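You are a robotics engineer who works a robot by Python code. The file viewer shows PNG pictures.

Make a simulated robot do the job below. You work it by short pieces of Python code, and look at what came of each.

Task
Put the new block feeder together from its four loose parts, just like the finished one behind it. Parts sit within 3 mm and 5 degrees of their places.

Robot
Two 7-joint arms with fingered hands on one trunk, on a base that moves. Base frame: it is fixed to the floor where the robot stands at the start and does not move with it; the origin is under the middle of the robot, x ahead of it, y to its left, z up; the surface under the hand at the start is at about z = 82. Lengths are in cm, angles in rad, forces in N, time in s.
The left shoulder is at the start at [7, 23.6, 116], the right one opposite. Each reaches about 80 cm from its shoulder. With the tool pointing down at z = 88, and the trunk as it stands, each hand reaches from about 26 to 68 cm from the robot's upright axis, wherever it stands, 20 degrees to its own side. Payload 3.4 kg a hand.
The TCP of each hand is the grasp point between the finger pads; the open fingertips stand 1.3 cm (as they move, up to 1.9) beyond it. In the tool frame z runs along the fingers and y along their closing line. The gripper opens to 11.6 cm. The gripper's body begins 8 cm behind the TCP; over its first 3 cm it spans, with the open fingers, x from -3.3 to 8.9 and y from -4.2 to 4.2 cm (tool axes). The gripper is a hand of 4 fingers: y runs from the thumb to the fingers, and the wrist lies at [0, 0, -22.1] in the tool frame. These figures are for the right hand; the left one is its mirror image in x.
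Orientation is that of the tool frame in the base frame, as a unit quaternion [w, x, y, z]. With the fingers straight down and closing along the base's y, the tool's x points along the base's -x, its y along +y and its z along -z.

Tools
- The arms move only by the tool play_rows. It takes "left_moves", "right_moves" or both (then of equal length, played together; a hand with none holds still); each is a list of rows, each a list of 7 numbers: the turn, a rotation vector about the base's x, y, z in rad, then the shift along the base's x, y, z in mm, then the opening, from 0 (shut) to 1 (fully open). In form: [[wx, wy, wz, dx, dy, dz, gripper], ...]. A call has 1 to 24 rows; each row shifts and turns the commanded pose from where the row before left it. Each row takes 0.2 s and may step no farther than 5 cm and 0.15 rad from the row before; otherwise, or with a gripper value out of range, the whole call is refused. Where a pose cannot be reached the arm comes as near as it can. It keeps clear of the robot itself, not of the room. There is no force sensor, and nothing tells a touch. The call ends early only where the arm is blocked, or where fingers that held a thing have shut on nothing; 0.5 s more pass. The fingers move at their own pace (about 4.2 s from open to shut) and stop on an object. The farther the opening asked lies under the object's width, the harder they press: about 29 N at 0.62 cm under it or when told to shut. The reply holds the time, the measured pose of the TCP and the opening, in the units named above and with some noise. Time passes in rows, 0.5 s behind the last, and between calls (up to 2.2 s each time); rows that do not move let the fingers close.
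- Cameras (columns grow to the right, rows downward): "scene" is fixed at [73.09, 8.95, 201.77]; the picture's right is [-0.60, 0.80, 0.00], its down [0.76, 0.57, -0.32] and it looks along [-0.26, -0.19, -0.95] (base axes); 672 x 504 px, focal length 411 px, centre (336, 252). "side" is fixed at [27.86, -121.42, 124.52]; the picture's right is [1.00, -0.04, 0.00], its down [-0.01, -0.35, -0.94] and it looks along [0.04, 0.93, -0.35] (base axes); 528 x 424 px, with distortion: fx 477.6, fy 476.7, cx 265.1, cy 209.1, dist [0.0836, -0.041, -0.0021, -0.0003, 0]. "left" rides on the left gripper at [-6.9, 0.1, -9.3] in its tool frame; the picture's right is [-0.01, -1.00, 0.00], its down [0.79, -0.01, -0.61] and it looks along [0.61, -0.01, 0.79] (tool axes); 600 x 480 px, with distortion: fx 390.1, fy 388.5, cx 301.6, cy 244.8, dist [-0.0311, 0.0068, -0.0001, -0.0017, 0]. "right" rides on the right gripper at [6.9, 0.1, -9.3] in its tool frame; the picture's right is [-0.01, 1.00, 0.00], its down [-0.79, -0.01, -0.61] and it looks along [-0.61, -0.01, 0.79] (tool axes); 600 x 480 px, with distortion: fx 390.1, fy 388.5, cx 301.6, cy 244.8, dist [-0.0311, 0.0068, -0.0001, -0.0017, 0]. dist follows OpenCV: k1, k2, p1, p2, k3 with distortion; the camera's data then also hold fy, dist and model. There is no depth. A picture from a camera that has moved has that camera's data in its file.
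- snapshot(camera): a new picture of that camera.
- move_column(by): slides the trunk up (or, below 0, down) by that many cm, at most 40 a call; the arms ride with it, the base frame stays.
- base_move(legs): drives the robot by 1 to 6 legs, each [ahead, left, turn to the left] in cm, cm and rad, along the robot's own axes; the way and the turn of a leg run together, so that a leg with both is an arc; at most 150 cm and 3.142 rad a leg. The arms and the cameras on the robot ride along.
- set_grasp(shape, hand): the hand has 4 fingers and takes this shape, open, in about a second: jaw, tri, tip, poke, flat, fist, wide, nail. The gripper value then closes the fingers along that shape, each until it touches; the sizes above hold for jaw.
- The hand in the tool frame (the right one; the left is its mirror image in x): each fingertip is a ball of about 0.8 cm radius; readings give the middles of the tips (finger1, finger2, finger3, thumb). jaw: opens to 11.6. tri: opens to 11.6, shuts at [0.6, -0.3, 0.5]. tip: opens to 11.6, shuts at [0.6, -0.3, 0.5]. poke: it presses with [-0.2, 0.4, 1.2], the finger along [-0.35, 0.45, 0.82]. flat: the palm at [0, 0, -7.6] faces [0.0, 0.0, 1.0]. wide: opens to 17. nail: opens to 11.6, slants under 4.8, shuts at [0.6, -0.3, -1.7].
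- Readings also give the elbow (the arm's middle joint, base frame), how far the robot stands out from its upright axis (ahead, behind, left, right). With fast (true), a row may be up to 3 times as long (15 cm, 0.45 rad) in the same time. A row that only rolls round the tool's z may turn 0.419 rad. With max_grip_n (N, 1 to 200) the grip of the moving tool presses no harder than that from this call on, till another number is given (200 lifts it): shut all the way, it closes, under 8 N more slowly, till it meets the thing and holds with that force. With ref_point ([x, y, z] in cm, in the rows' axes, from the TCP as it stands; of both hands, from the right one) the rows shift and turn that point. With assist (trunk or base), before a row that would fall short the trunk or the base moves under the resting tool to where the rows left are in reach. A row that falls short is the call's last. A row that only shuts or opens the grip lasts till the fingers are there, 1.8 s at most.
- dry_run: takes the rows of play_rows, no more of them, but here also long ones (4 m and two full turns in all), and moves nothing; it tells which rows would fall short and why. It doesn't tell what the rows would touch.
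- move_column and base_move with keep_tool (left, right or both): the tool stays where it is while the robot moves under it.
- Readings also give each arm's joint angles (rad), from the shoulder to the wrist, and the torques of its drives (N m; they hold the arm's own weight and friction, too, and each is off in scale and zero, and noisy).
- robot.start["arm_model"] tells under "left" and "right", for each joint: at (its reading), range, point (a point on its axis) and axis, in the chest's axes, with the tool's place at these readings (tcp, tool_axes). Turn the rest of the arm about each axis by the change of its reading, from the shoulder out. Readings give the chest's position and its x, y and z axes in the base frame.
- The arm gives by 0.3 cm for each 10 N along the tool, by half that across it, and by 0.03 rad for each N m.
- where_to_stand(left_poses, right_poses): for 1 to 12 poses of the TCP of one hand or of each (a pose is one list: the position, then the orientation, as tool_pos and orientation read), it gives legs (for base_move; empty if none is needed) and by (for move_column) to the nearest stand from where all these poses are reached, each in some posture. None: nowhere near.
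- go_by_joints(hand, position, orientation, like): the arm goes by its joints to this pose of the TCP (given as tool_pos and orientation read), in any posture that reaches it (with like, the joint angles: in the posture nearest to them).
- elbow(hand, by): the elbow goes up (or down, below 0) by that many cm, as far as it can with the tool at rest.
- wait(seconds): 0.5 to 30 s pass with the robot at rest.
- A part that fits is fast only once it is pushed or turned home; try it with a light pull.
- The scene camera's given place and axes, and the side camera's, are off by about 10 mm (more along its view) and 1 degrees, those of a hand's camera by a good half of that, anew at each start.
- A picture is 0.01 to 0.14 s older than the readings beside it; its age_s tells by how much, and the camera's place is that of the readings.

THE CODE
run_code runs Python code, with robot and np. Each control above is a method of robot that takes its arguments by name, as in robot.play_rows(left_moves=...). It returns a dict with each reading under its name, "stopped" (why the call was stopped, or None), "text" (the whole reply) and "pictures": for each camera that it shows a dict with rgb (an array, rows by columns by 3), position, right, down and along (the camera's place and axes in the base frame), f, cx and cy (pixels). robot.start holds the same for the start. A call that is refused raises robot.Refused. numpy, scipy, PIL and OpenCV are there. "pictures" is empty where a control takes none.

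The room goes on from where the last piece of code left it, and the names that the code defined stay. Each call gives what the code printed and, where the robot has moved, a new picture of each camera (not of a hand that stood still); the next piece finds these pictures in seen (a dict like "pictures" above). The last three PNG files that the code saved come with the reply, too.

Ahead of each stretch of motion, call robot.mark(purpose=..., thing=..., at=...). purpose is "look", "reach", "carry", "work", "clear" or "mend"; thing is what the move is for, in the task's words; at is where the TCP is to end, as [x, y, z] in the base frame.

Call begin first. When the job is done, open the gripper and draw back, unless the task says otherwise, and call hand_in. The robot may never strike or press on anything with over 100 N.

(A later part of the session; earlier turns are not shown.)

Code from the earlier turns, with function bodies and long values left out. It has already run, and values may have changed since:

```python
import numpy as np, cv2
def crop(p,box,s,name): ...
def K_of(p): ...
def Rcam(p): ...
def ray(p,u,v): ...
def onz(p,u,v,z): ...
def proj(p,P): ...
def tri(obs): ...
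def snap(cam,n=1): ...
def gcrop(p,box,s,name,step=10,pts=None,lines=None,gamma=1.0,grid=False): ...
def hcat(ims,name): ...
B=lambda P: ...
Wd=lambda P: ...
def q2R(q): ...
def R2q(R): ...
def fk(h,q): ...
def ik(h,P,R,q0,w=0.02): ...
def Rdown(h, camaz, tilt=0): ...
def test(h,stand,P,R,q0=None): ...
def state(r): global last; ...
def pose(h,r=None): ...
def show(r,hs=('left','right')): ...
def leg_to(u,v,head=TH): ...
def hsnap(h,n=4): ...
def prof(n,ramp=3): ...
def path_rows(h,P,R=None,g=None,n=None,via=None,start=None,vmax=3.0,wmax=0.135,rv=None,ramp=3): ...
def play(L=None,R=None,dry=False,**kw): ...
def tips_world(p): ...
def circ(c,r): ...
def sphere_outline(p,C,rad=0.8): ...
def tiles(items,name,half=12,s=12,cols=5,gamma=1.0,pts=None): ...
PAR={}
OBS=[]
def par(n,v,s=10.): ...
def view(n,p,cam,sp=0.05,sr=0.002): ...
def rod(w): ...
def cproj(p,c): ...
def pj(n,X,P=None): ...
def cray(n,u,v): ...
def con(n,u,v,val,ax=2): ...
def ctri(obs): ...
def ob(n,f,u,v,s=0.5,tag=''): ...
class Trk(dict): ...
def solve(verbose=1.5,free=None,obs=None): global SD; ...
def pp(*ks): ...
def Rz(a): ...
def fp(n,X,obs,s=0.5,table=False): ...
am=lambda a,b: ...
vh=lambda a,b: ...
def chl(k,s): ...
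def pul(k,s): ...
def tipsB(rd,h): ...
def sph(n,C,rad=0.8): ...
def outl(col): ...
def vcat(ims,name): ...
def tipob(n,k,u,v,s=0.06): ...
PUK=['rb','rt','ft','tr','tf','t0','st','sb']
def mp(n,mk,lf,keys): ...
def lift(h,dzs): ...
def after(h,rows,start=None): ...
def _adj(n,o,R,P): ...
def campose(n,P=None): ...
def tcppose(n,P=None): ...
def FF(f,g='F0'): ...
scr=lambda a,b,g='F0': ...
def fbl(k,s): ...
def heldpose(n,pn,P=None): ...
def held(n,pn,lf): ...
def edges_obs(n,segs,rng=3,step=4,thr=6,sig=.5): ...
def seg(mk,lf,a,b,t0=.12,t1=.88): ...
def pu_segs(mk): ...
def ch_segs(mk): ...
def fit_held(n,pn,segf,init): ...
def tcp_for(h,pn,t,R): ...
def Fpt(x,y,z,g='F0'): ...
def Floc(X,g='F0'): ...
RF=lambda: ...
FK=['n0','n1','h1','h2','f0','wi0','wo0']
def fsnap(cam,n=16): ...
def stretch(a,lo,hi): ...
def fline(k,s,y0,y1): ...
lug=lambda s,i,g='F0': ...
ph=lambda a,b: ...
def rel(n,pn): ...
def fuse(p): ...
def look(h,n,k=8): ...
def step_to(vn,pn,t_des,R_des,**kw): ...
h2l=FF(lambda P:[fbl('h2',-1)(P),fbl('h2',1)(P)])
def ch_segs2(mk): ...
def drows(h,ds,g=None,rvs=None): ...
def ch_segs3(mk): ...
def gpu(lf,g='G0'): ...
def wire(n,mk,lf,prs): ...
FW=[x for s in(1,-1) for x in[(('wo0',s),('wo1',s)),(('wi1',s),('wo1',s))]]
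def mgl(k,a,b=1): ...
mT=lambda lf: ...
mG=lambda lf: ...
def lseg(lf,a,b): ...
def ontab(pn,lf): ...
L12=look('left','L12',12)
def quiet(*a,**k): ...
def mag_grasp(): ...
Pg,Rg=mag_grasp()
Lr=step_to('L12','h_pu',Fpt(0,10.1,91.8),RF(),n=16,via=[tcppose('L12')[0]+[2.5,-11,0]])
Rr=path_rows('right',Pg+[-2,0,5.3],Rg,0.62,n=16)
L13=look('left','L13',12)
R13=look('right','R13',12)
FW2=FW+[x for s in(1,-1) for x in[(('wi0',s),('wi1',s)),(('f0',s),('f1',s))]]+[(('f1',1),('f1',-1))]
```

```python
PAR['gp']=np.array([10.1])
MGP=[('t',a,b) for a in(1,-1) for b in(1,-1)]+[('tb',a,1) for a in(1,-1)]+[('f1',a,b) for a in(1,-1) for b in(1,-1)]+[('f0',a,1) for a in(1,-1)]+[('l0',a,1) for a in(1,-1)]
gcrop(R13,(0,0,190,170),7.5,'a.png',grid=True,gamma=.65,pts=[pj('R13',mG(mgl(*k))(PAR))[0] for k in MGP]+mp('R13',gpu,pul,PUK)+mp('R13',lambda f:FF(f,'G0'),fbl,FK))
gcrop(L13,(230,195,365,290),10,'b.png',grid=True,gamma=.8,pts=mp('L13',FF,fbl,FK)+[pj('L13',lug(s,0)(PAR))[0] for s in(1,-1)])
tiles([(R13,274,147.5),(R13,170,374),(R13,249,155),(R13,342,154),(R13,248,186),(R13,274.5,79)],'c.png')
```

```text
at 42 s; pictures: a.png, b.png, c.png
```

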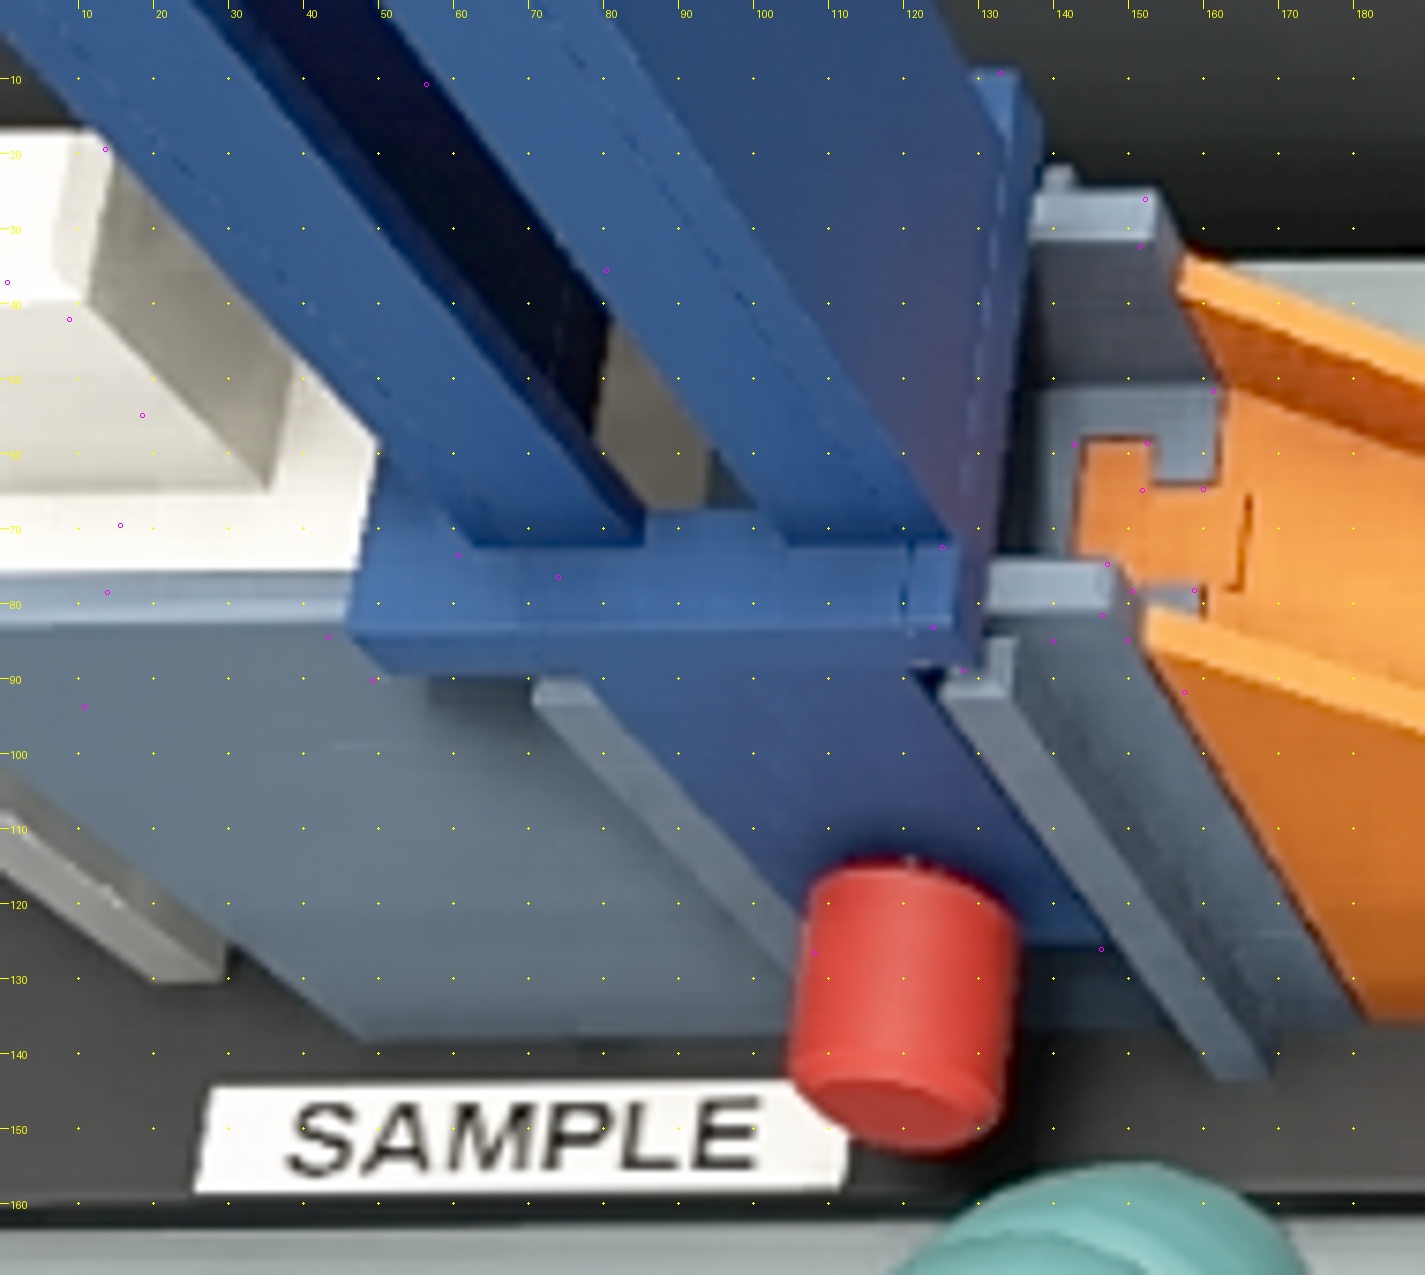

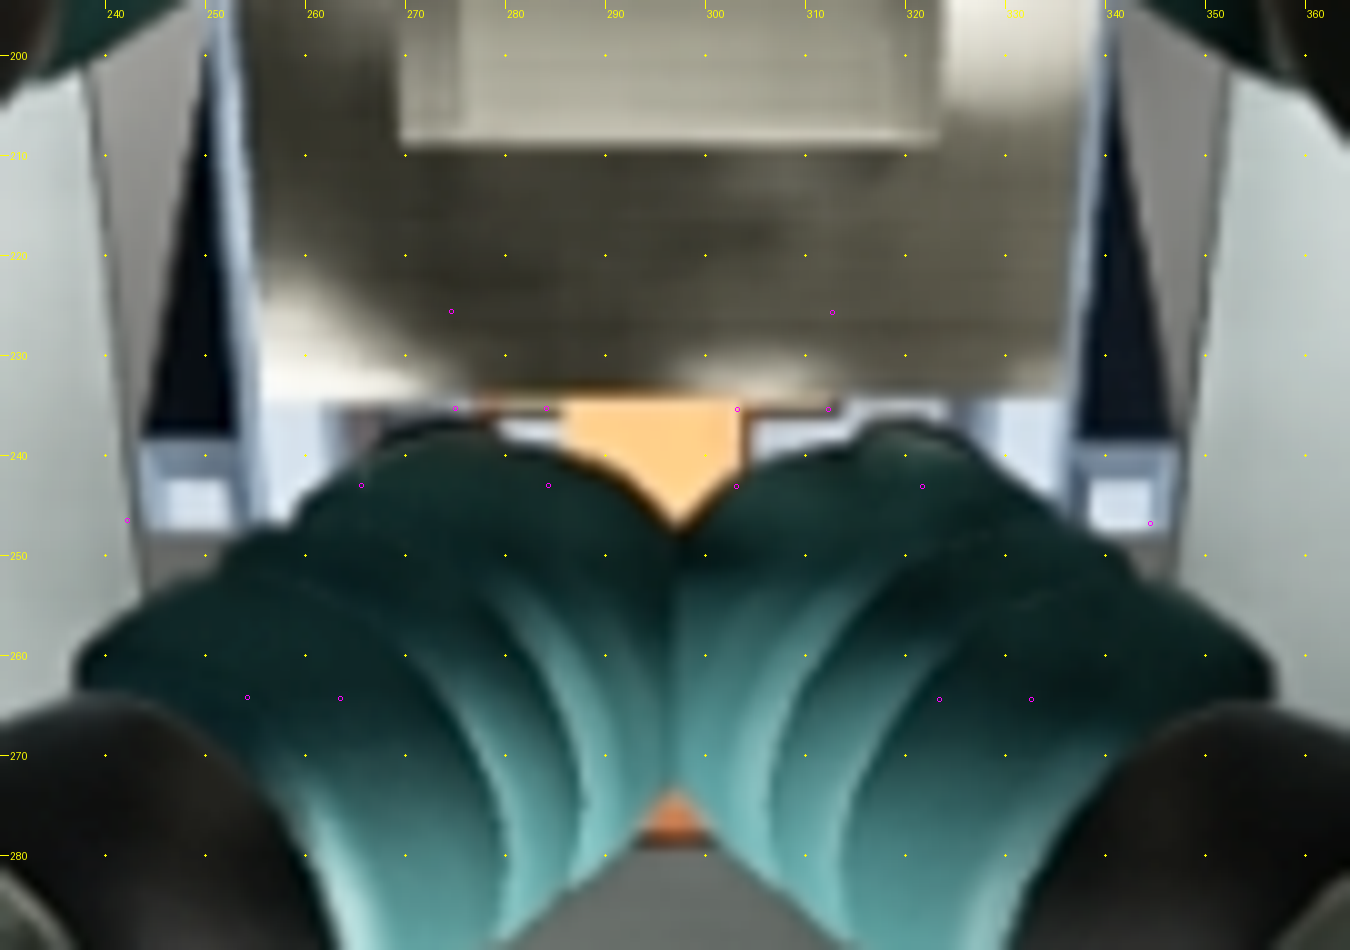

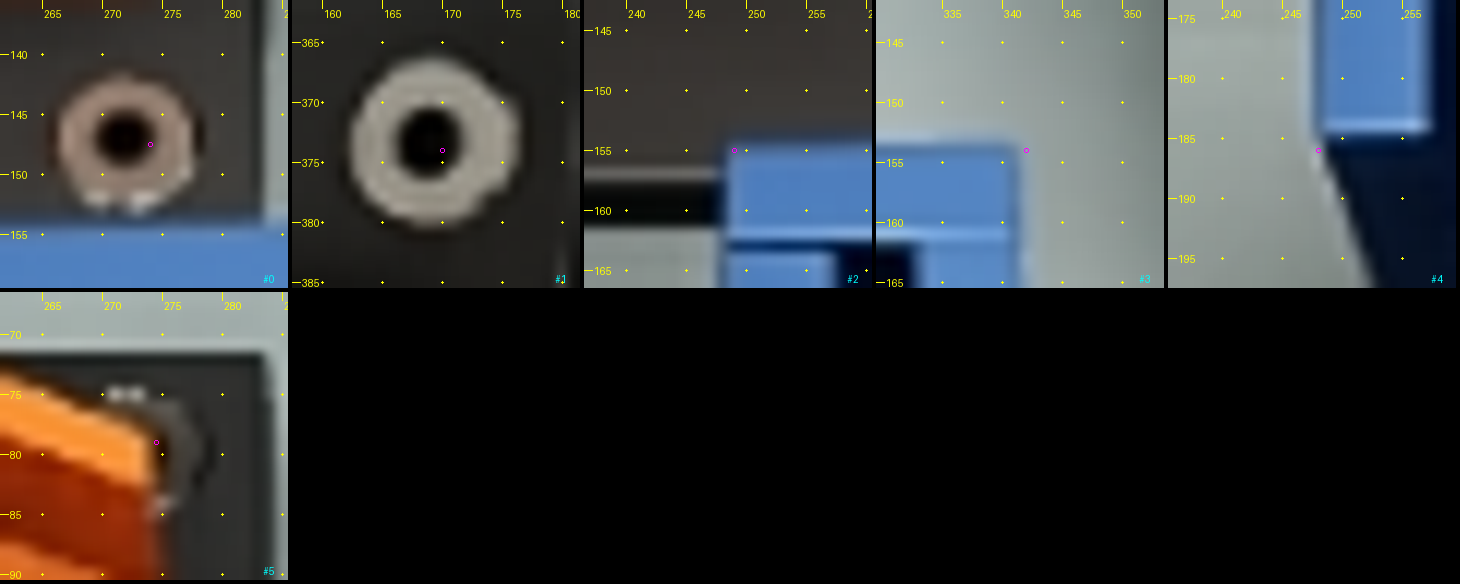

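```python
ob('R13',scr(-1,0,'G0'),271.9,147,.3);ob('R13',scr(1,0),168.8,373.4,.3)
for k,a,b,x,y in[('t',1,1,247.9,154.3),('t',1,-1,341.4,153.4),('t',-1,1,246.9,244.8),('t',-1,-1,345.2,243.5),('w',1,1,247.7,184.8),('w',-1,1,247.3,212.2),('f0',-1,1,254.6,277.6),('f0',-1,-1,341.3,276.3),('tb',-1,1,266,276),('tb',-1,-1,330.2,275.3)]:ob('R13',mT(mgl(k,a,b)),x,y,.5,'mg'+k)
for a,b,x,y in[(1,1,304.3,318.3),(1,-1,370.7,318.5),(-1,-1,372.6,374.2),(-1,1,304.5,374.8)]:ob('R13',ph(a,b),x,y,.4,'ph')
for k,a,b,x,y in[('tb',1,1,62.7,72.6),('tb',-1,1,126.5,71.8),('f1',1,1,45.5,83.9),('f1',-1,1,126,83),('f0',1,1,51.3,89.6),('f0',-1,1,129.7,88.2),('f1',-1,-1,134.8,8.7),('l0',-1,1,146.8,125.2),('l1',-1,1,121,88.7),('wb',1,1,85.3,72.3),('wb',-1,1,104.6,72.2)]:ob('R13',mG(mgl(k,a,b)),x,y,.6,'mG'+k)
for k,s,x,y in[('wo0',1,153.9,24.7),('wi0',1,153.3,31.6),('wi0',-1,148.6,74.2),('wo0',-1,148,81.3),('f0',1,162.7,50.8),('h2',1,143.8,57.7),('h1',1,153.8,57.7),('n1',1,153.3,63.8),('n0',1,161.8,63.8)]:ob('R13',FF(fbl(k,s),'G0'),x,y,.5,'G'+k)
for i,x,y in[(0,133.3,92.7),(1,125,92.8),(2,79.3,93.6),(3,70.6,93.7)]:ob('R13',lug(-1,i,'G0'),x,y,.6,'Glug')
par('zp',82.7,.3)
bot=lambda s,e,g='F0':FF(lambda P:[s*P['fb'][2],e*P['fb'][4],P['zp']],g)
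ob('R13',bot(-1,1,'G0'),48.3,138.5,.5,'bot');ob('R13',bot(-1,0,'G0'),181.3,136.5,.5,'bot')
ob('R13',gpu(pul('tf',1)),11,40.3,.5,'gtf');ob('R13',gpu(lambda P:[-P['pu'][3],P['pu'][4],P['pu'][2]]),35.5,64.8,.5,'gtb')
ob('R13',gpu(lseg(pul,('fb',1),('fb',-1))),94,63,.5,'gfb');ob('R13',gpu(lseg(pul,('tf',1),('tf',-1))),14.6,22,.5,'gtfl')
OBS+=edges_obs('sc',[seg(gpu,pul,('tr',1),('tr',-1),.3,.7),seg(gpu,pul,('tf',1),('tf',-1),.3,.7)],1.5,step=3)
for k,s,x,y in[('wo1',-1,237.4,40.3),('wo1',1,354,40.8),('f1',-1,255.6,31.2),('f1',1,335.5,31.7)]:ob('L13',FF(fbl(k,s)),x,y,.5,k)
ob('L13',bot(-1,1),254.3,9.7,.5,'bot');ob('L13',bot(1,1),337,10.4,.5,'bot')
for s,i,x,y in[(-1,1,243.4,238.2),(-1,0,244,247.8),(1,1,347.3,238.6),(1,0,346.3,248)]:ob('L13',lug(s,i),x,y,.5,'lug')
ob('L13',fline('wo0',-1,6,6.5),245.2,130,.4);ob('L13',fline('wo0',1,6,6.5),345.4,130,.4);ob('L13',FF(fbl('h1',1)),313.3,236.2,.5);ob('L13',FF(fbl('n1',1)),304.4,236.3,.5)
par('rod',[9.35,8.75,89.65],[1,1,.1])
ob('L13',FF(lambda P:[0,P['rod'][0],P['rod'][2]]),295.7,88.3,.4,'rod');ob('L12',FF(lambda P:[0,P['rod'][0],P['rod'][2]]),348,235.6,.5,'rod');ob('L12',FF(lambda P:[0,P['rod'][1],P['rod'][2]]),347.3,242.5,.5,'rod')
solve(1.2);pp('c_left','c_right','zt','zp','F0','G0','fb','lug','mg','mg0','mgG','gp','rod','v_R13','v_L13')
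def pu_segs2(mk):
    S_=[seg(mk,pul,('tf',1),('tf',-1))]
    for s in(1,-1):S_+=[seg(mk,pul,('rb',s),('sb',s),.2,.9),seg(mk,pul,('rb',s),('rt',s),.2,.8),seg(mk,pul,('rt',s),('t0',s)),seg(mk,pul,('t0',s),('tr',s)),seg(mk,pul,('tr',s),('tf',s)),seg(mk,pul,('rt',s),('ft',s),.75,.9)]
    return S_+[seg(mk,pul,('ft',1),('ft',-1),.3,.9)]
o=fit_held('L13','h_pu',pu_segs2,PAR['h_pu'].copy());rel('L13','h_pu')
gcrop(L13,(230,65,365,250),6,'a.png',pts=[x[2] for x in o])
```

```text
rms 0.7639679209706037 n 368
  res 230 R10 wi0 [206.  244.8] [ 1.66 -0.1 ]
  res 232 R10 wi0 [383.  242.4] [-1.27 -0.2 ]
  res 236 R10 lug [447.5 187. ] [-1.27 -0.26]
c_left [0.103, 0.503, -0.975, -0.009, 0.001, -0.001] +- [0.036, 0.034, 0.054, 0.001, 0.001, 0.001]
c_right [0.131, 0.099, -1.079, 0.0, 0.007, 0.008] +- [0.028, 0.03, 0.05, 0.001, 0.001, 0.001]
zt 82.038 +- [0.061]
zp 82.651 +- [0.076]
F0 [56.081, 40.438, -0.009] +- [0.027, 0.035, 0.001]
G0 [79.59, 33.22, -0.007] +- [0.049, 0.045, 0.002]
fb [88.079, 89.882, 2.108, 1.608, 11.022, 0.538, 0.567, 1.051, 1.25] +- [0.056, 0.053, 0.007, 0.005, 0.032, 0.006, 0.006, 0.005, 0.007]
lug [2.709, 0.963, 1.568, 89.543, 4.467, 5.037] +- [0.009, 0.009, 0.009, 0.054, 0.026, 0.025]
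mg [2.003, 2.002, 13.833, 0.598, 4.429, 5.002, 2.762, 2.959, -1.416, 1.409, -0.032, 1.095] +- [0.008, 0.008, 0.042, 0.01, 0.035, 0.034, 0.014, 0.021, 0.017, 0.018, 0.038, 0.075]
mg0 [67.357, 23.915, 0.005] +- [0.037, 0.043, 0.003]
mgG [0.011, 3.033, 85.604] +- [0.015, 0.016, 0.063]
gp [10.069] +- [0.031]
rod [9.251, 8.646, 89.626] +- [0.048, 0.077, 0.081]
v_R13 [-0.041, 0.021, 0.045, -0.001, 0.0, 0.001] +- [0.039, 0.044, 0.036, 0.001, 0.001, 0.001]
v_L13 [-0.063, 0.057, 0.002, 0.003, -0.0, 0.0] +- [0.03, 0.039, 0.043, 0.002, 0.002, 0.001]
L13 rms 0.6981559121620812 n 64 [3.499, 0.083, -3.425] [ 0.76 -1.75  0.21] sd [0.01 0.01 0.01] [0.13 0.13 0.1 ]
part in feeder frame [0.024, 10.244, 91.788] rot about u,v,z (deg) [0.21 0.2  0.33]
at 42 s; pictures: a.png
```

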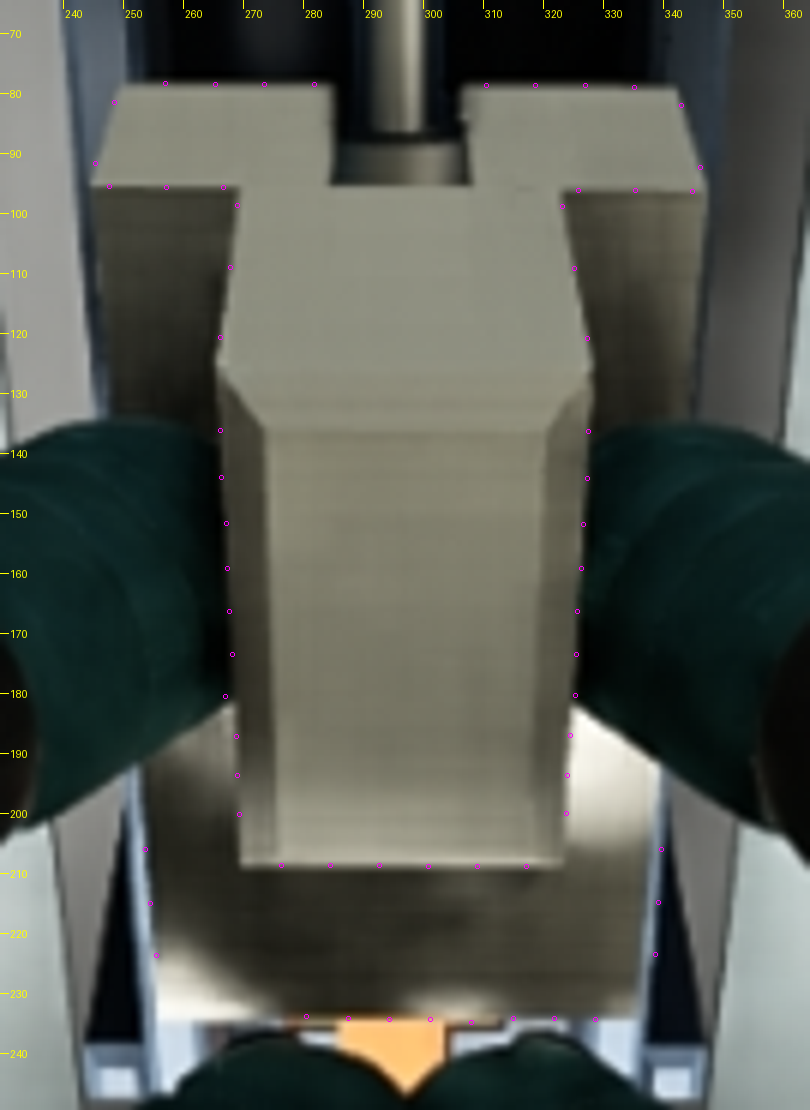

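```python
def pu_segs2(mk):
    S_=[seg(mk,pul,('tf',1),('tf',-1)),seg(mk,pul,('st',1),('st',-1),.2,.8)]
    for s in(1,-1):S_+=[seg(mk,pul,('rb',s),('sb',s),.2,.9),seg(mk,pul,('rb',s),('rt',s),.2,.8),seg(mk,pul,('rt',s),('t0',s)),seg(mk,pul,('t0',s),('tr',s)),seg(mk,pul,('tr',s),('tf',s),.1,.6)]
    return S_
def fit_held(n,pn,segf,init,rngs=(6,4,2,1.5),extra=None):
    par(pn,init,[1,1,1,.2,.2,.2]);PAR[pn]=np.array(init,float)
    for i,rng in enumerate(rngs):
        o=edges_obs(n,segf(lambda lf:held(n,pn,lf)),rng,step=4)
        if extra and i>=2:o+=edges_obs(n,extra(lambda lf:held(n,pn,lf)),1.2,step=4)
        s=quiet(9,free=[pn],obs=o)
    print(n,s,PAR[pn][:3].round(3).tolist(),np.degrees(PAR[pn][3:]),'sd',SD[pn][:3],np.degrees(SD[pn][3:]));return o
pu_ex=lambda mk:[seg(mk,pul,('rt',s),('ft',s),.75,.92) for s in(1,-1)]+[seg(mk,pul,('ft',1),('ft',-1),.3,.9)]
o=fit_held('L13','h_pu',pu_segs2,PAR['h_pu'].copy(),extra=pu_ex);rel('L13','h_pu')
rows=step_to('L13','h_pu',Fpt(0,10.06,90.15),RF(),n=5);print(np.sum(rows,0))
robot.mark(purpose='carry',thing='pusher',at=Wd(Fpt(0,6.7,91.6)).tolist())
r=play(L=rows)
L14=look('left','L14',12)
o=fit_held('L14','h_pu',pu_segs2,PAR['h_pu'].copy(),extra=pu_ex);rel('L14','h_pu')
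gcrop(L14,(205,0,385,140),8,'a.png',grid=True,pts=mp('L14',FF,fbl,['wo1','wi1','f1']),gamma=.6)
gcrop(L14,(225,160,365,290),8,'b.png',grid=True,gamma=.8,pts=[x[2] for x in o])
```

```text
L13 rms 0.3365364638738193 n 82 [3.496, 0.093, -3.435] [ 0.99 -1.8  -0.02] sd [0.01 0.01 0.01] [0.13 0.1  0.11]
part in feeder frame [0.014, 10.241, 91.778] rot about u,v,z (deg) [0.26 0.43 0.1 ]
[ -0.01  -0.01  -0.    -1.06  -1.35 -16.12   0.35]
t 43.0 stopped None base [14.35 40.28] -0.419 chest z 116.09
left [56.03 47.3  93.89] x [-0.008, -0.999, 0.032] z [0.015, -0.032, -0.999] w 0.97 q [1.735, 0.62, -1.749, 1.96, -1.491, 1.408, 1.354] 
   tips [[-1.88, 1.39, 0.37], [1.97, 0.58, 0.23], [1.91, -0.54, 0.24], [-1.87, -1.29, 0.52]] tq [10.89, 0.45, 5.31, -0.18, 0.0, -0.19, 0.04]
L14 rms 0.27074008939179084 n 88 [3.497, 0.093, -3.433] [ 1.02 -1.8  -0.05] sd [0.01 0.01 0.01] [0.12 0.1  0.09]
part in feeder frame [-0.175, 10.151, 90.244] rot about u,v,z (deg) [-0.08  0.16  0.07]
at 43 s; pictures: scene, left, side, a.png, b.png
```

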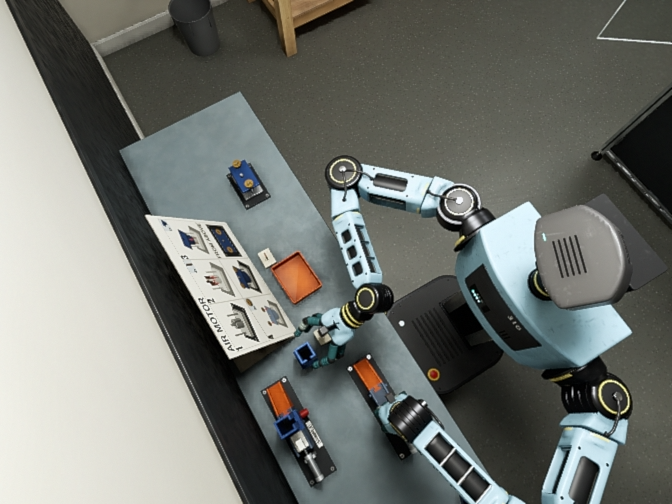

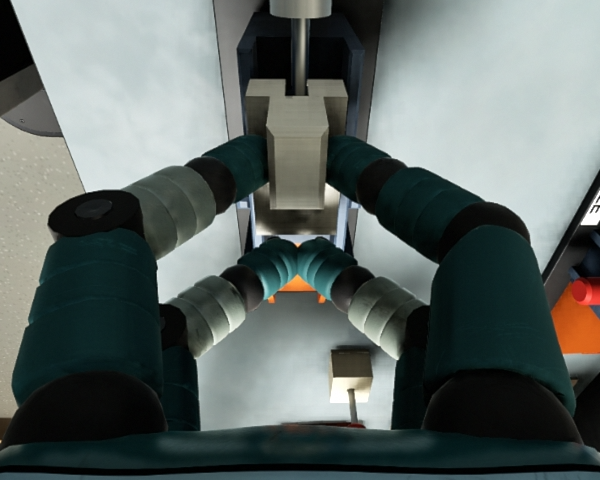

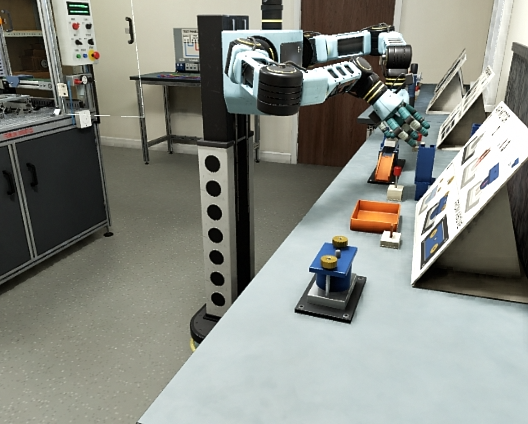

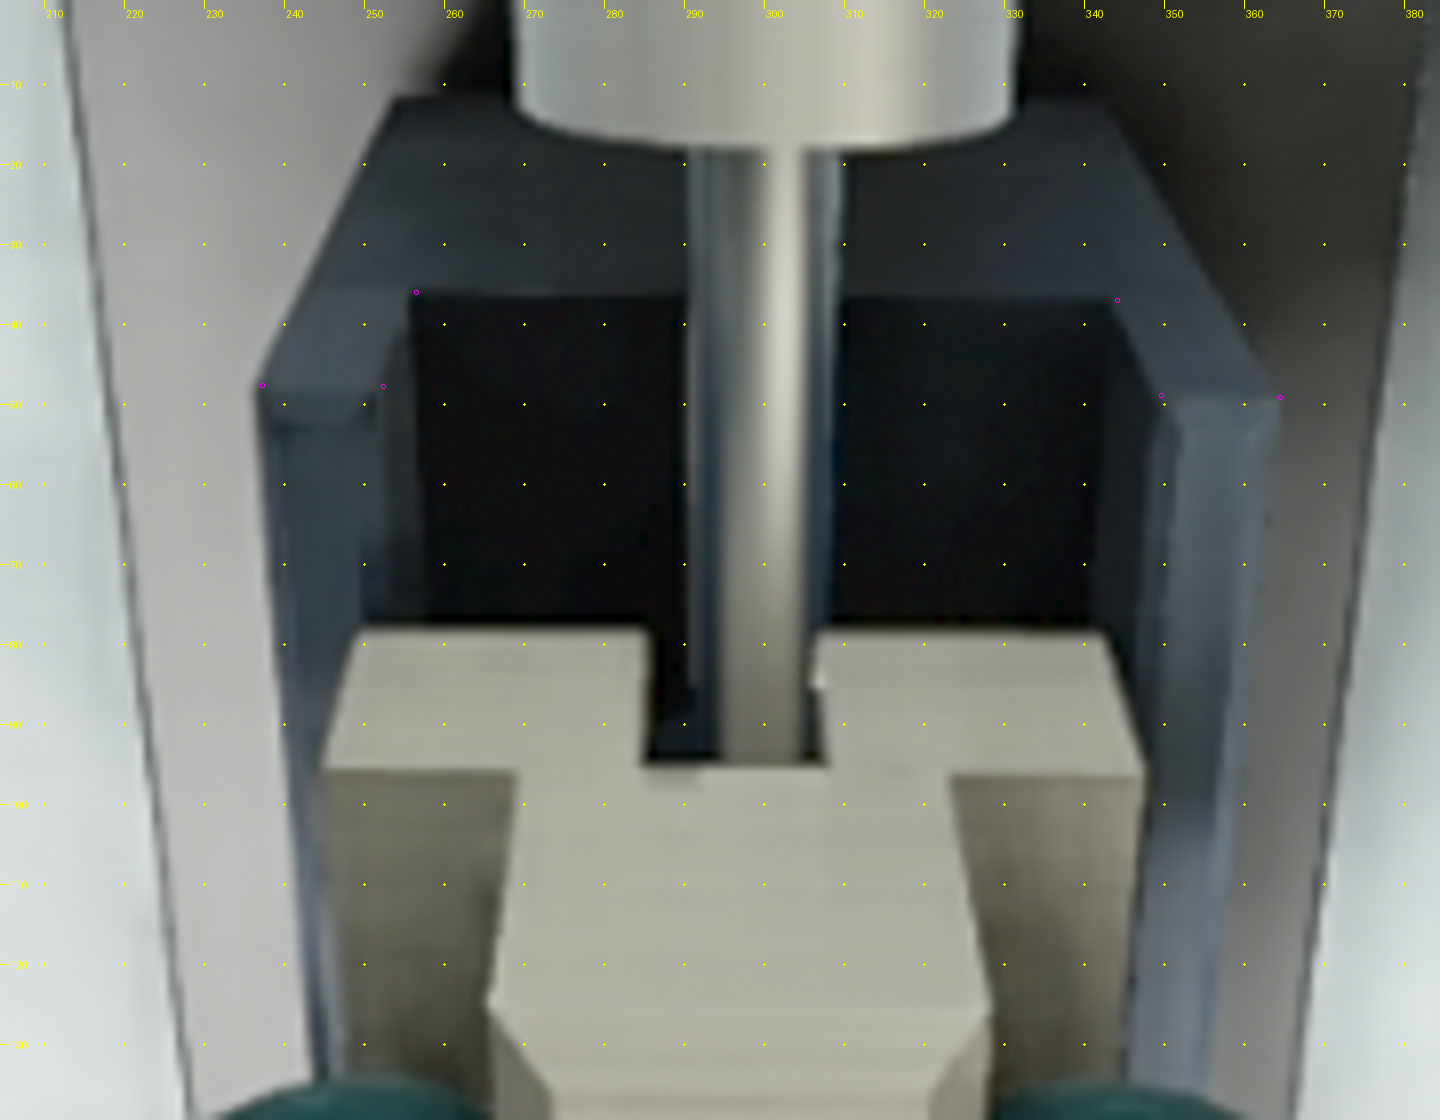

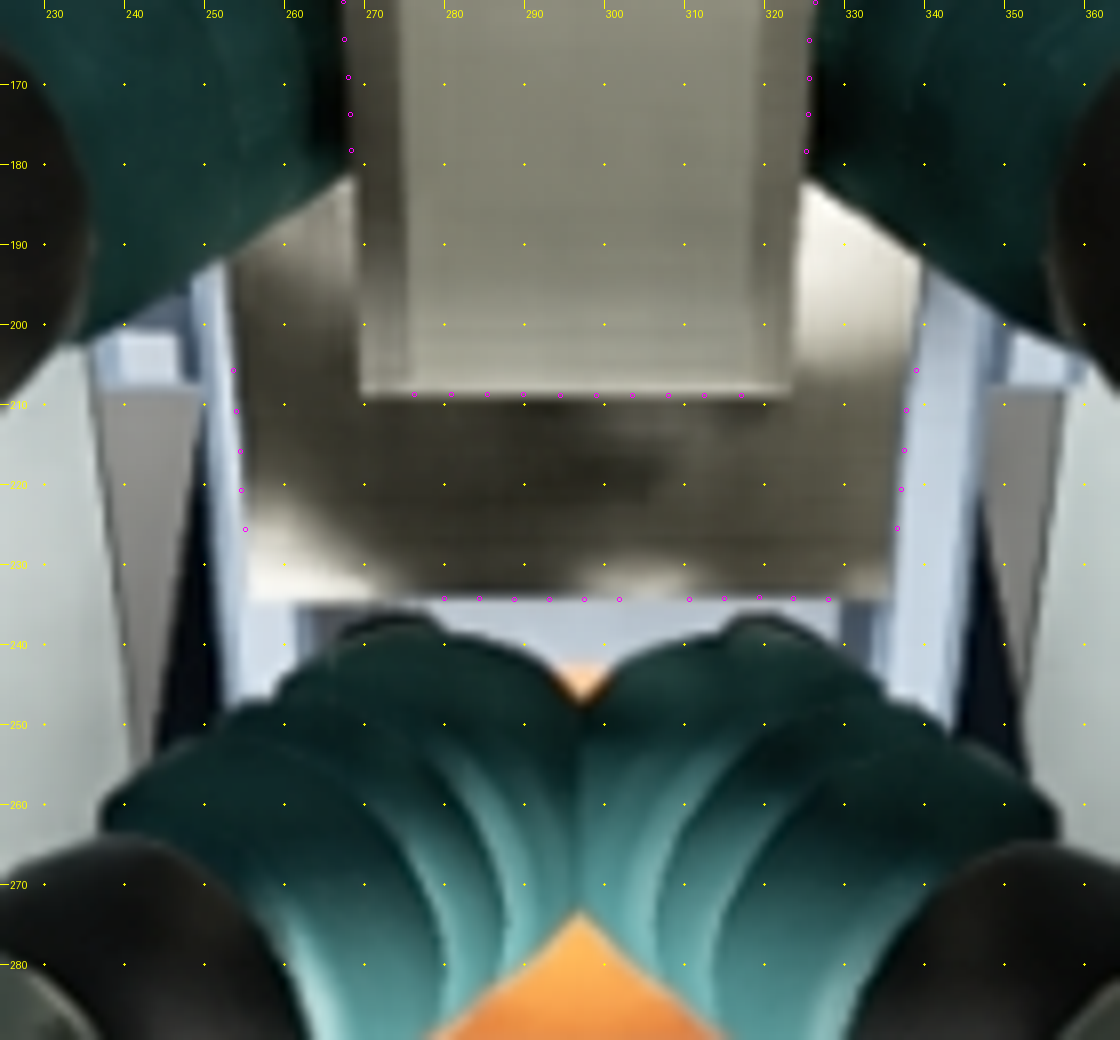

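```python
for k,s,x,y in[('wo1',-1,236.3,48),('wo1',1,364.6,49.1),('f1',-1,255.8,36),('f1',1,343.7,36.9)]:ob('L14',FF(fbl(k,s)),x,y,.5,k)
ob('L14',bot(-1,1),253.6,11.8,.5,'bot');ob('L14',bot(1,1),341.8,12.4,.5,'bot')
ob('L14',fline('wo0',-1,6,6.5),243.2,130,.4);ob('L14',fline('wo0',1,6,6.5),356.2,130,.4);ob('L14',fline('wo0',-1,2,2.5),252.3,245,.4);ob('L14',fline('wo0',1,2,2.5),343.8,245,.4)
ob('L14',lug(-1,2),236.8,208,.5);ob('L14',lug(1,2),359.7,208.1,.5);ob('L14',h2l,297,242.5,.5)
solve(1.5);rel('L14','h_pu');pp('gp','rod','fb')
t,R=heldpose('L14','h_pu');d=Fpt(0,PAR['gp'][0],90.0)-t;print(d)
r=play(L=drows('left',[d*.5,d*.5]))
L15=look('left','L15',12)
def f_segs_rear(mk=FF):
    S_=[]
    for s in(1,-1):S_+=[seg(mk,fbl,('wo1',s),('wo0',s),.02,.18),(FF((lambda s:lambda P:[[s*P['fb'][2],P['fb'][4],P['zp']],fbl('wo1',s)(P)])(s)),.3,.95),seg(mk,fbl,('f1',s),('f1',-s),.05,.33),seg(mk,fbl,('wo1',s),('wo0',s),.63,.72)]
    return S_
def fit_view(n,segs,rngs=(5,3,1.5),thr=5,keep=True):
    for rng in rngs:
        o=edges_obs(n,segs,rng,step=5,thr=thr,sig=.6);s=quiet(9,free=['v_'+n],obs=o)
    print(n,s,PAR['v_'+n].round(3).tolist());return o
o2=fit_view('L15',f_segs_rear())
o=fit_held('L15','h_pu',pu_segs2,PAR['h_pu'].copy(),extra=pu_ex);rel('L15','h_pu')
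gcrop(L15,(205,0,385,270),4.5,'a.png',grid=True,pts=[x[2] for x in o+o2],gamma=.6)
```

```text
rms 0.7645353822186362 n 381
  res 230 R10 wi0 [206.  244.8] [ 1.65 -0.09]
part in feeder frame [-0.15, 10.151, 90.194] rot about u,v,z (deg) [-0.03  0.08  0.15]
gp [10.068] +- [0.03]
rod [9.253, 8.646, 89.629] +- [0.046, 0.077, 0.08]
fb [88.082, 89.888, 2.11, 1.609, 11.028, 0.539, 0.568, 1.052, 1.252] +- [0.055, 0.052, 0.006, 0.005, 0.029, 0.005, 0.006, 0.005, 0.007]
[ 0.15 -0.08 -0.19]
t 43.8 stopped None base [14.35 40.28] -0.419 chest z 116.09
left [56.23 47.08 93.61] x [-0.008, -0.999, 0.032] z [0.015, -0.032, -0.999] w 0.97 q [1.73, 0.613, -1.751, 1.95, -1.492, 1.407, 1.351] 
   tips [[-1.88, 1.39, 0.37], [1.97, 0.58, 0.23], [1.91, -0.54, 0.24], [-1.87, -1.29, 0.52]] tq [11.07, -0.39, 5.58, 0.57, 0.0, -0.18, 0.12]
L15 rms 0.3854457003809742 n 35 [-0.003, 0.058, -0.018, 0.0, 0.0, -0.001]
L15 rms 0.28559641971117644 n 88 [3.492, 0.098, -3.445] [ 1.06 -1.83 -0.11] sd [0.01 0.01 0.01] [0.12 0.1  0.09]
part in feeder frame [0.024, 10.011, 90.02] rot about u,v,z (deg) [0.01 0.15 0.01]
at 44 s; pictures: scene, side, a.png
```

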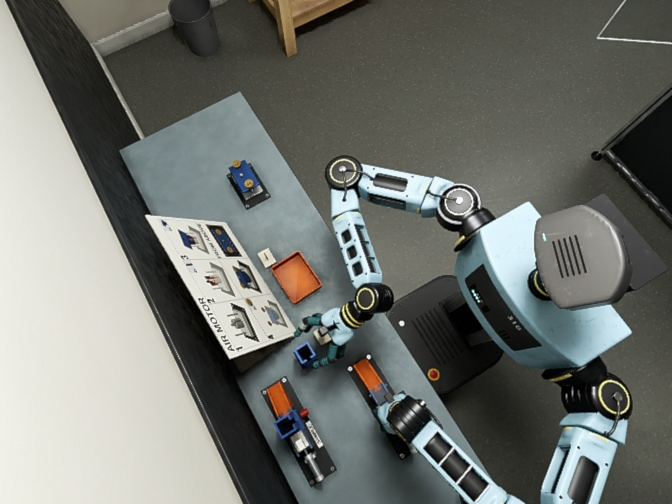

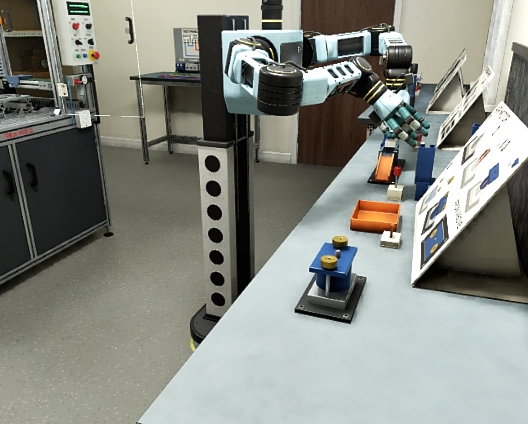

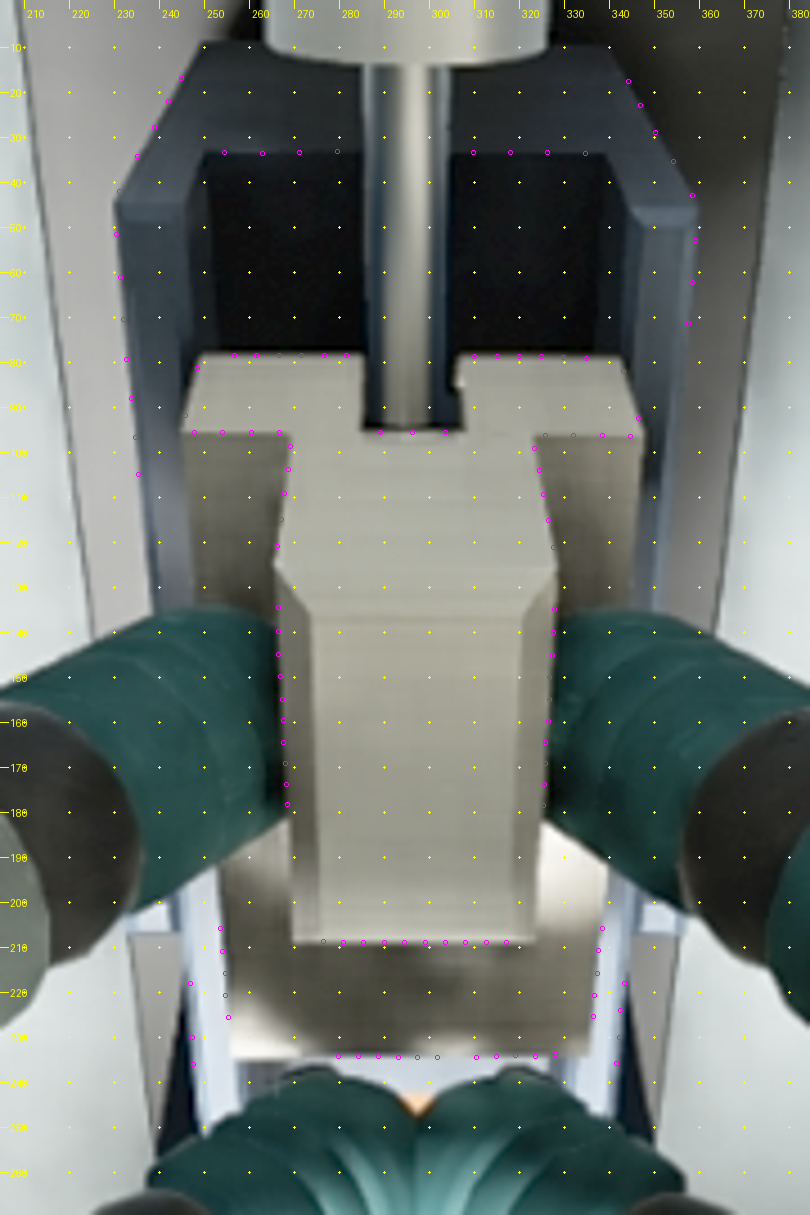

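```python
r=play(L=drows('left',[[-.01,.04,-.1],[0,0,-.2],[0,0,-.2],[0,0,-.2],[0,0,-.2]]))
L16=look('left','L16',12)
o2=fit_view('L16',f_segs_rear())
o=fit_held('L16','h_pu',pu_segs2,PAR['h_pu'].copy(),extra=pu_ex);rel('L16','h_pu')
gcrop(L16,(205,0,385,270),4.5,'a.png',grid=True,pts=[x[2] for x in o+o2],gamma=.6)
```

```text
t 45.2 stopped None base [14.35 40.28] -0.419 chest z 116.09
left [56.21 47.18 92.68] x [-0.008, -0.999, 0.032] z [0.015, -0.032, -0.999] w 0.97 q [1.716, 0.616, -1.763, 1.951, -1.513, 1.393, 1.351] 
   tips [[-1.88, 1.39, 0.37], [1.97, 0.58, 0.23], [1.91, -0.54, 0.24], [-1.87, -1.29, 0.52]] tq [10.93, -0.13, 5.45, 0.24, 0.06, -0.12, 0.04]
L16 rms 0.3137443058030198 n 41 [0.062, -0.003, 0.009, 0.0, -0.0, -0.001]
L16 rms 0.3180797868380664 n 85 [3.464, 0.105, -3.46] [ 1.16 -1.34 -0.05] sd [0.01 0.01 0.01] [0.13 0.1  0.1 ]
part in feeder frame [0.029, 10.127, 89.068] rot about u,v,z (deg) [-0.51  0.25  0.09]
at 45 s; pictures: scene, left, side, a.png
```

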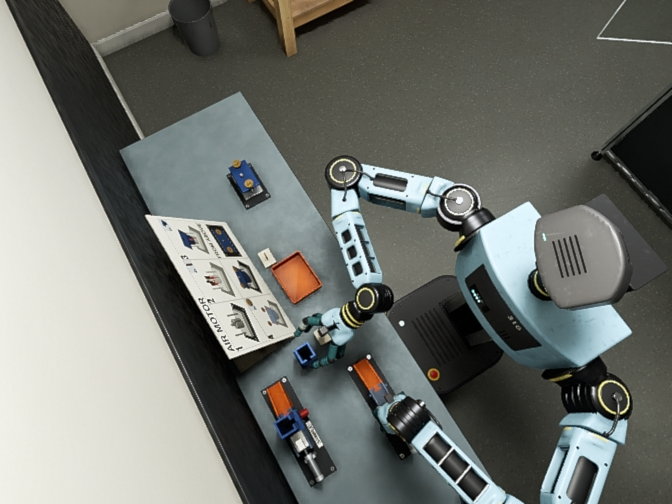

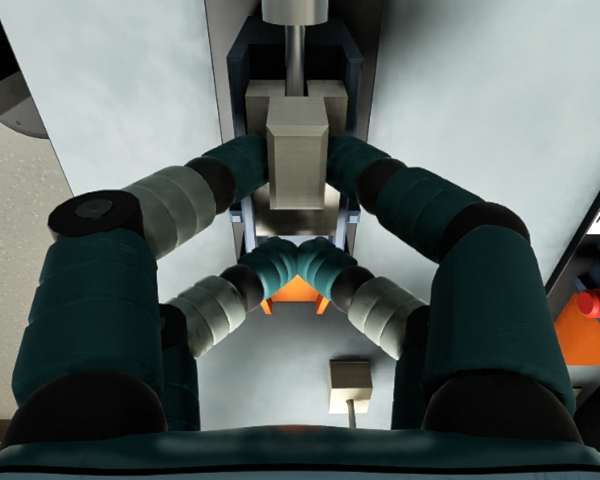

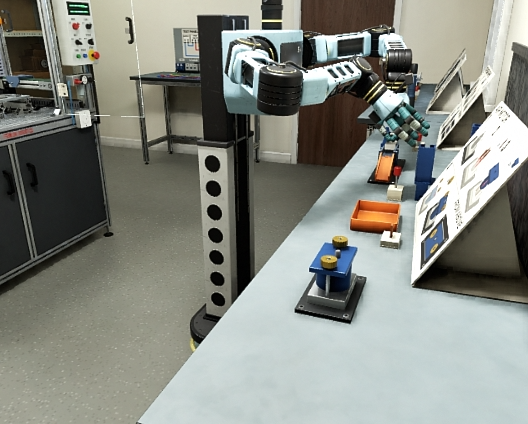

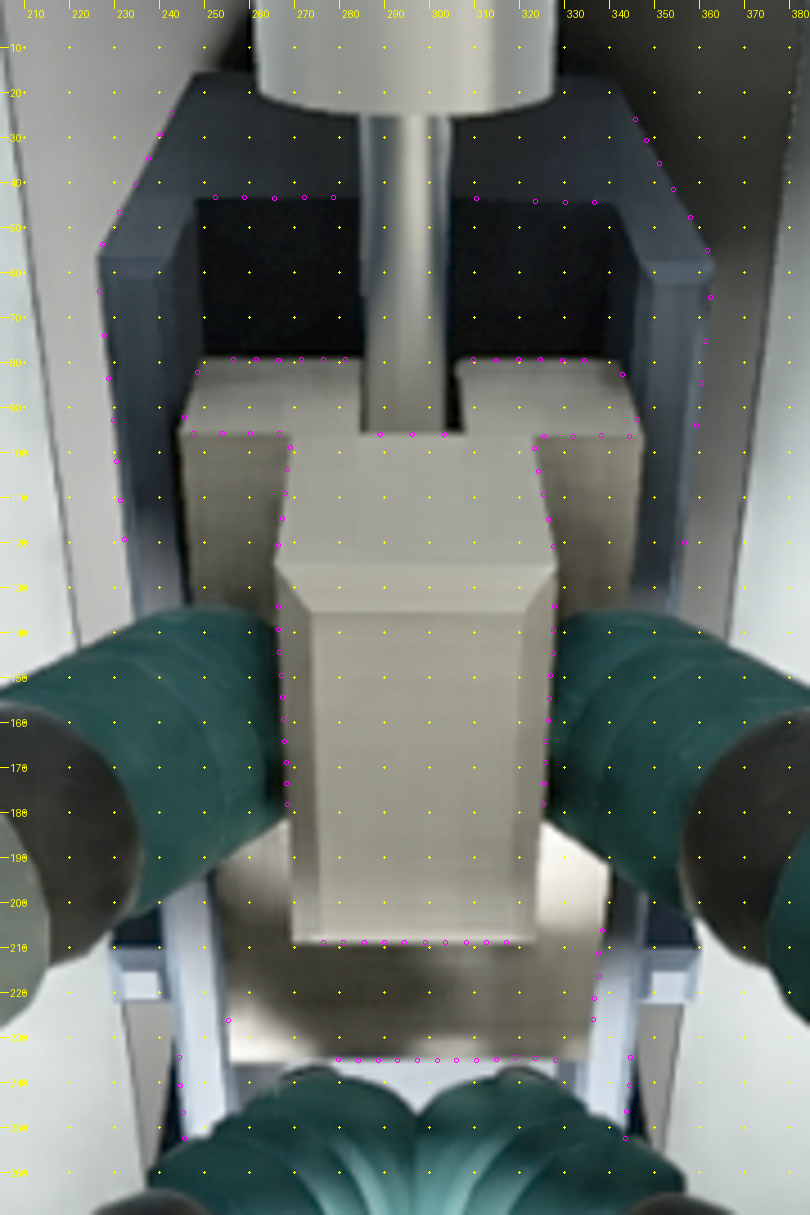

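```python
robot.mark(purpose='work',thing='pusher',at=Wd(Fpt(0,6.7,91.6)).tolist())
r=play(L=drows('left',[[-.01,-.04,-.2],[0,-.02,-.3],[0,0,-.3],[0,0,-.2],[0,0,-.13]]))
L17=look('left','L17',12)
def pu_segs3(mk):
    S_=[seg(mk,pul,('tf',1),('tf',-1)),seg(mk,pul,('tr',1),('tr',-1)),seg(mk,pul,('st',1),('st',-1),.2,.8)]
    for s in(1,-1):S_+=[seg(mk,pul,('rt',s),('t0',s)),seg(mk,pul,('t0',s),('tr',s)),seg(mk,pul,('tr',s),('tf',s),.1,.6)]
    return S_
o2=fit_view('L17',f_segs_rear()[:3]+f_segs_rear()[4:7])
o=fit_held('L17','h_pu',pu_segs3,PAR['h_pu'].copy(),rngs=(3,2,2,1.5),extra=pu_ex);rel('L17','h_pu')
gcrop(L17,(205,0,385,270),4.5,'a.png',grid=True,pts=[x[2] for x in o+o2],gamma=.6)
```

```text
t 46.6 stopped None base [14.35 40.28] -0.419 chest z 116.22
left [56.12 47.13 91.74] x [-0.005, -1.0, 0.03] z [0.016, -0.03, -0.999] w 0.95 q [1.696, 0.609, -1.777, 1.946, -1.536, 1.377, 1.354] 
   tips [[-1.88, 1.39, 0.37], [1.97, 0.58, 0.23], [1.91, -0.54, 0.24], [-1.87, -1.29, 0.52]] tq [9.87, -0.27, 4.22, 0.37, 0.23, -0.02, 0.11]
L17 rms 0.29283466269313246 n 36 [0.052, 0.021, -0.06, -0.0, 0.0, -0.001]
L17 rms 0.2914646425901945 n 80 [3.491, 0.103, -3.364] [ 1.05 -1.87 -0.02] sd [0.01 0.01 0.02] [0.16 0.09 0.1 ]
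part in feeder frame [0.03, 10.072, 88.177] rot about u,v,z (deg) [0.14 0.09 0.14]
at 47 s; pictures: scene, left, side, a.png
```

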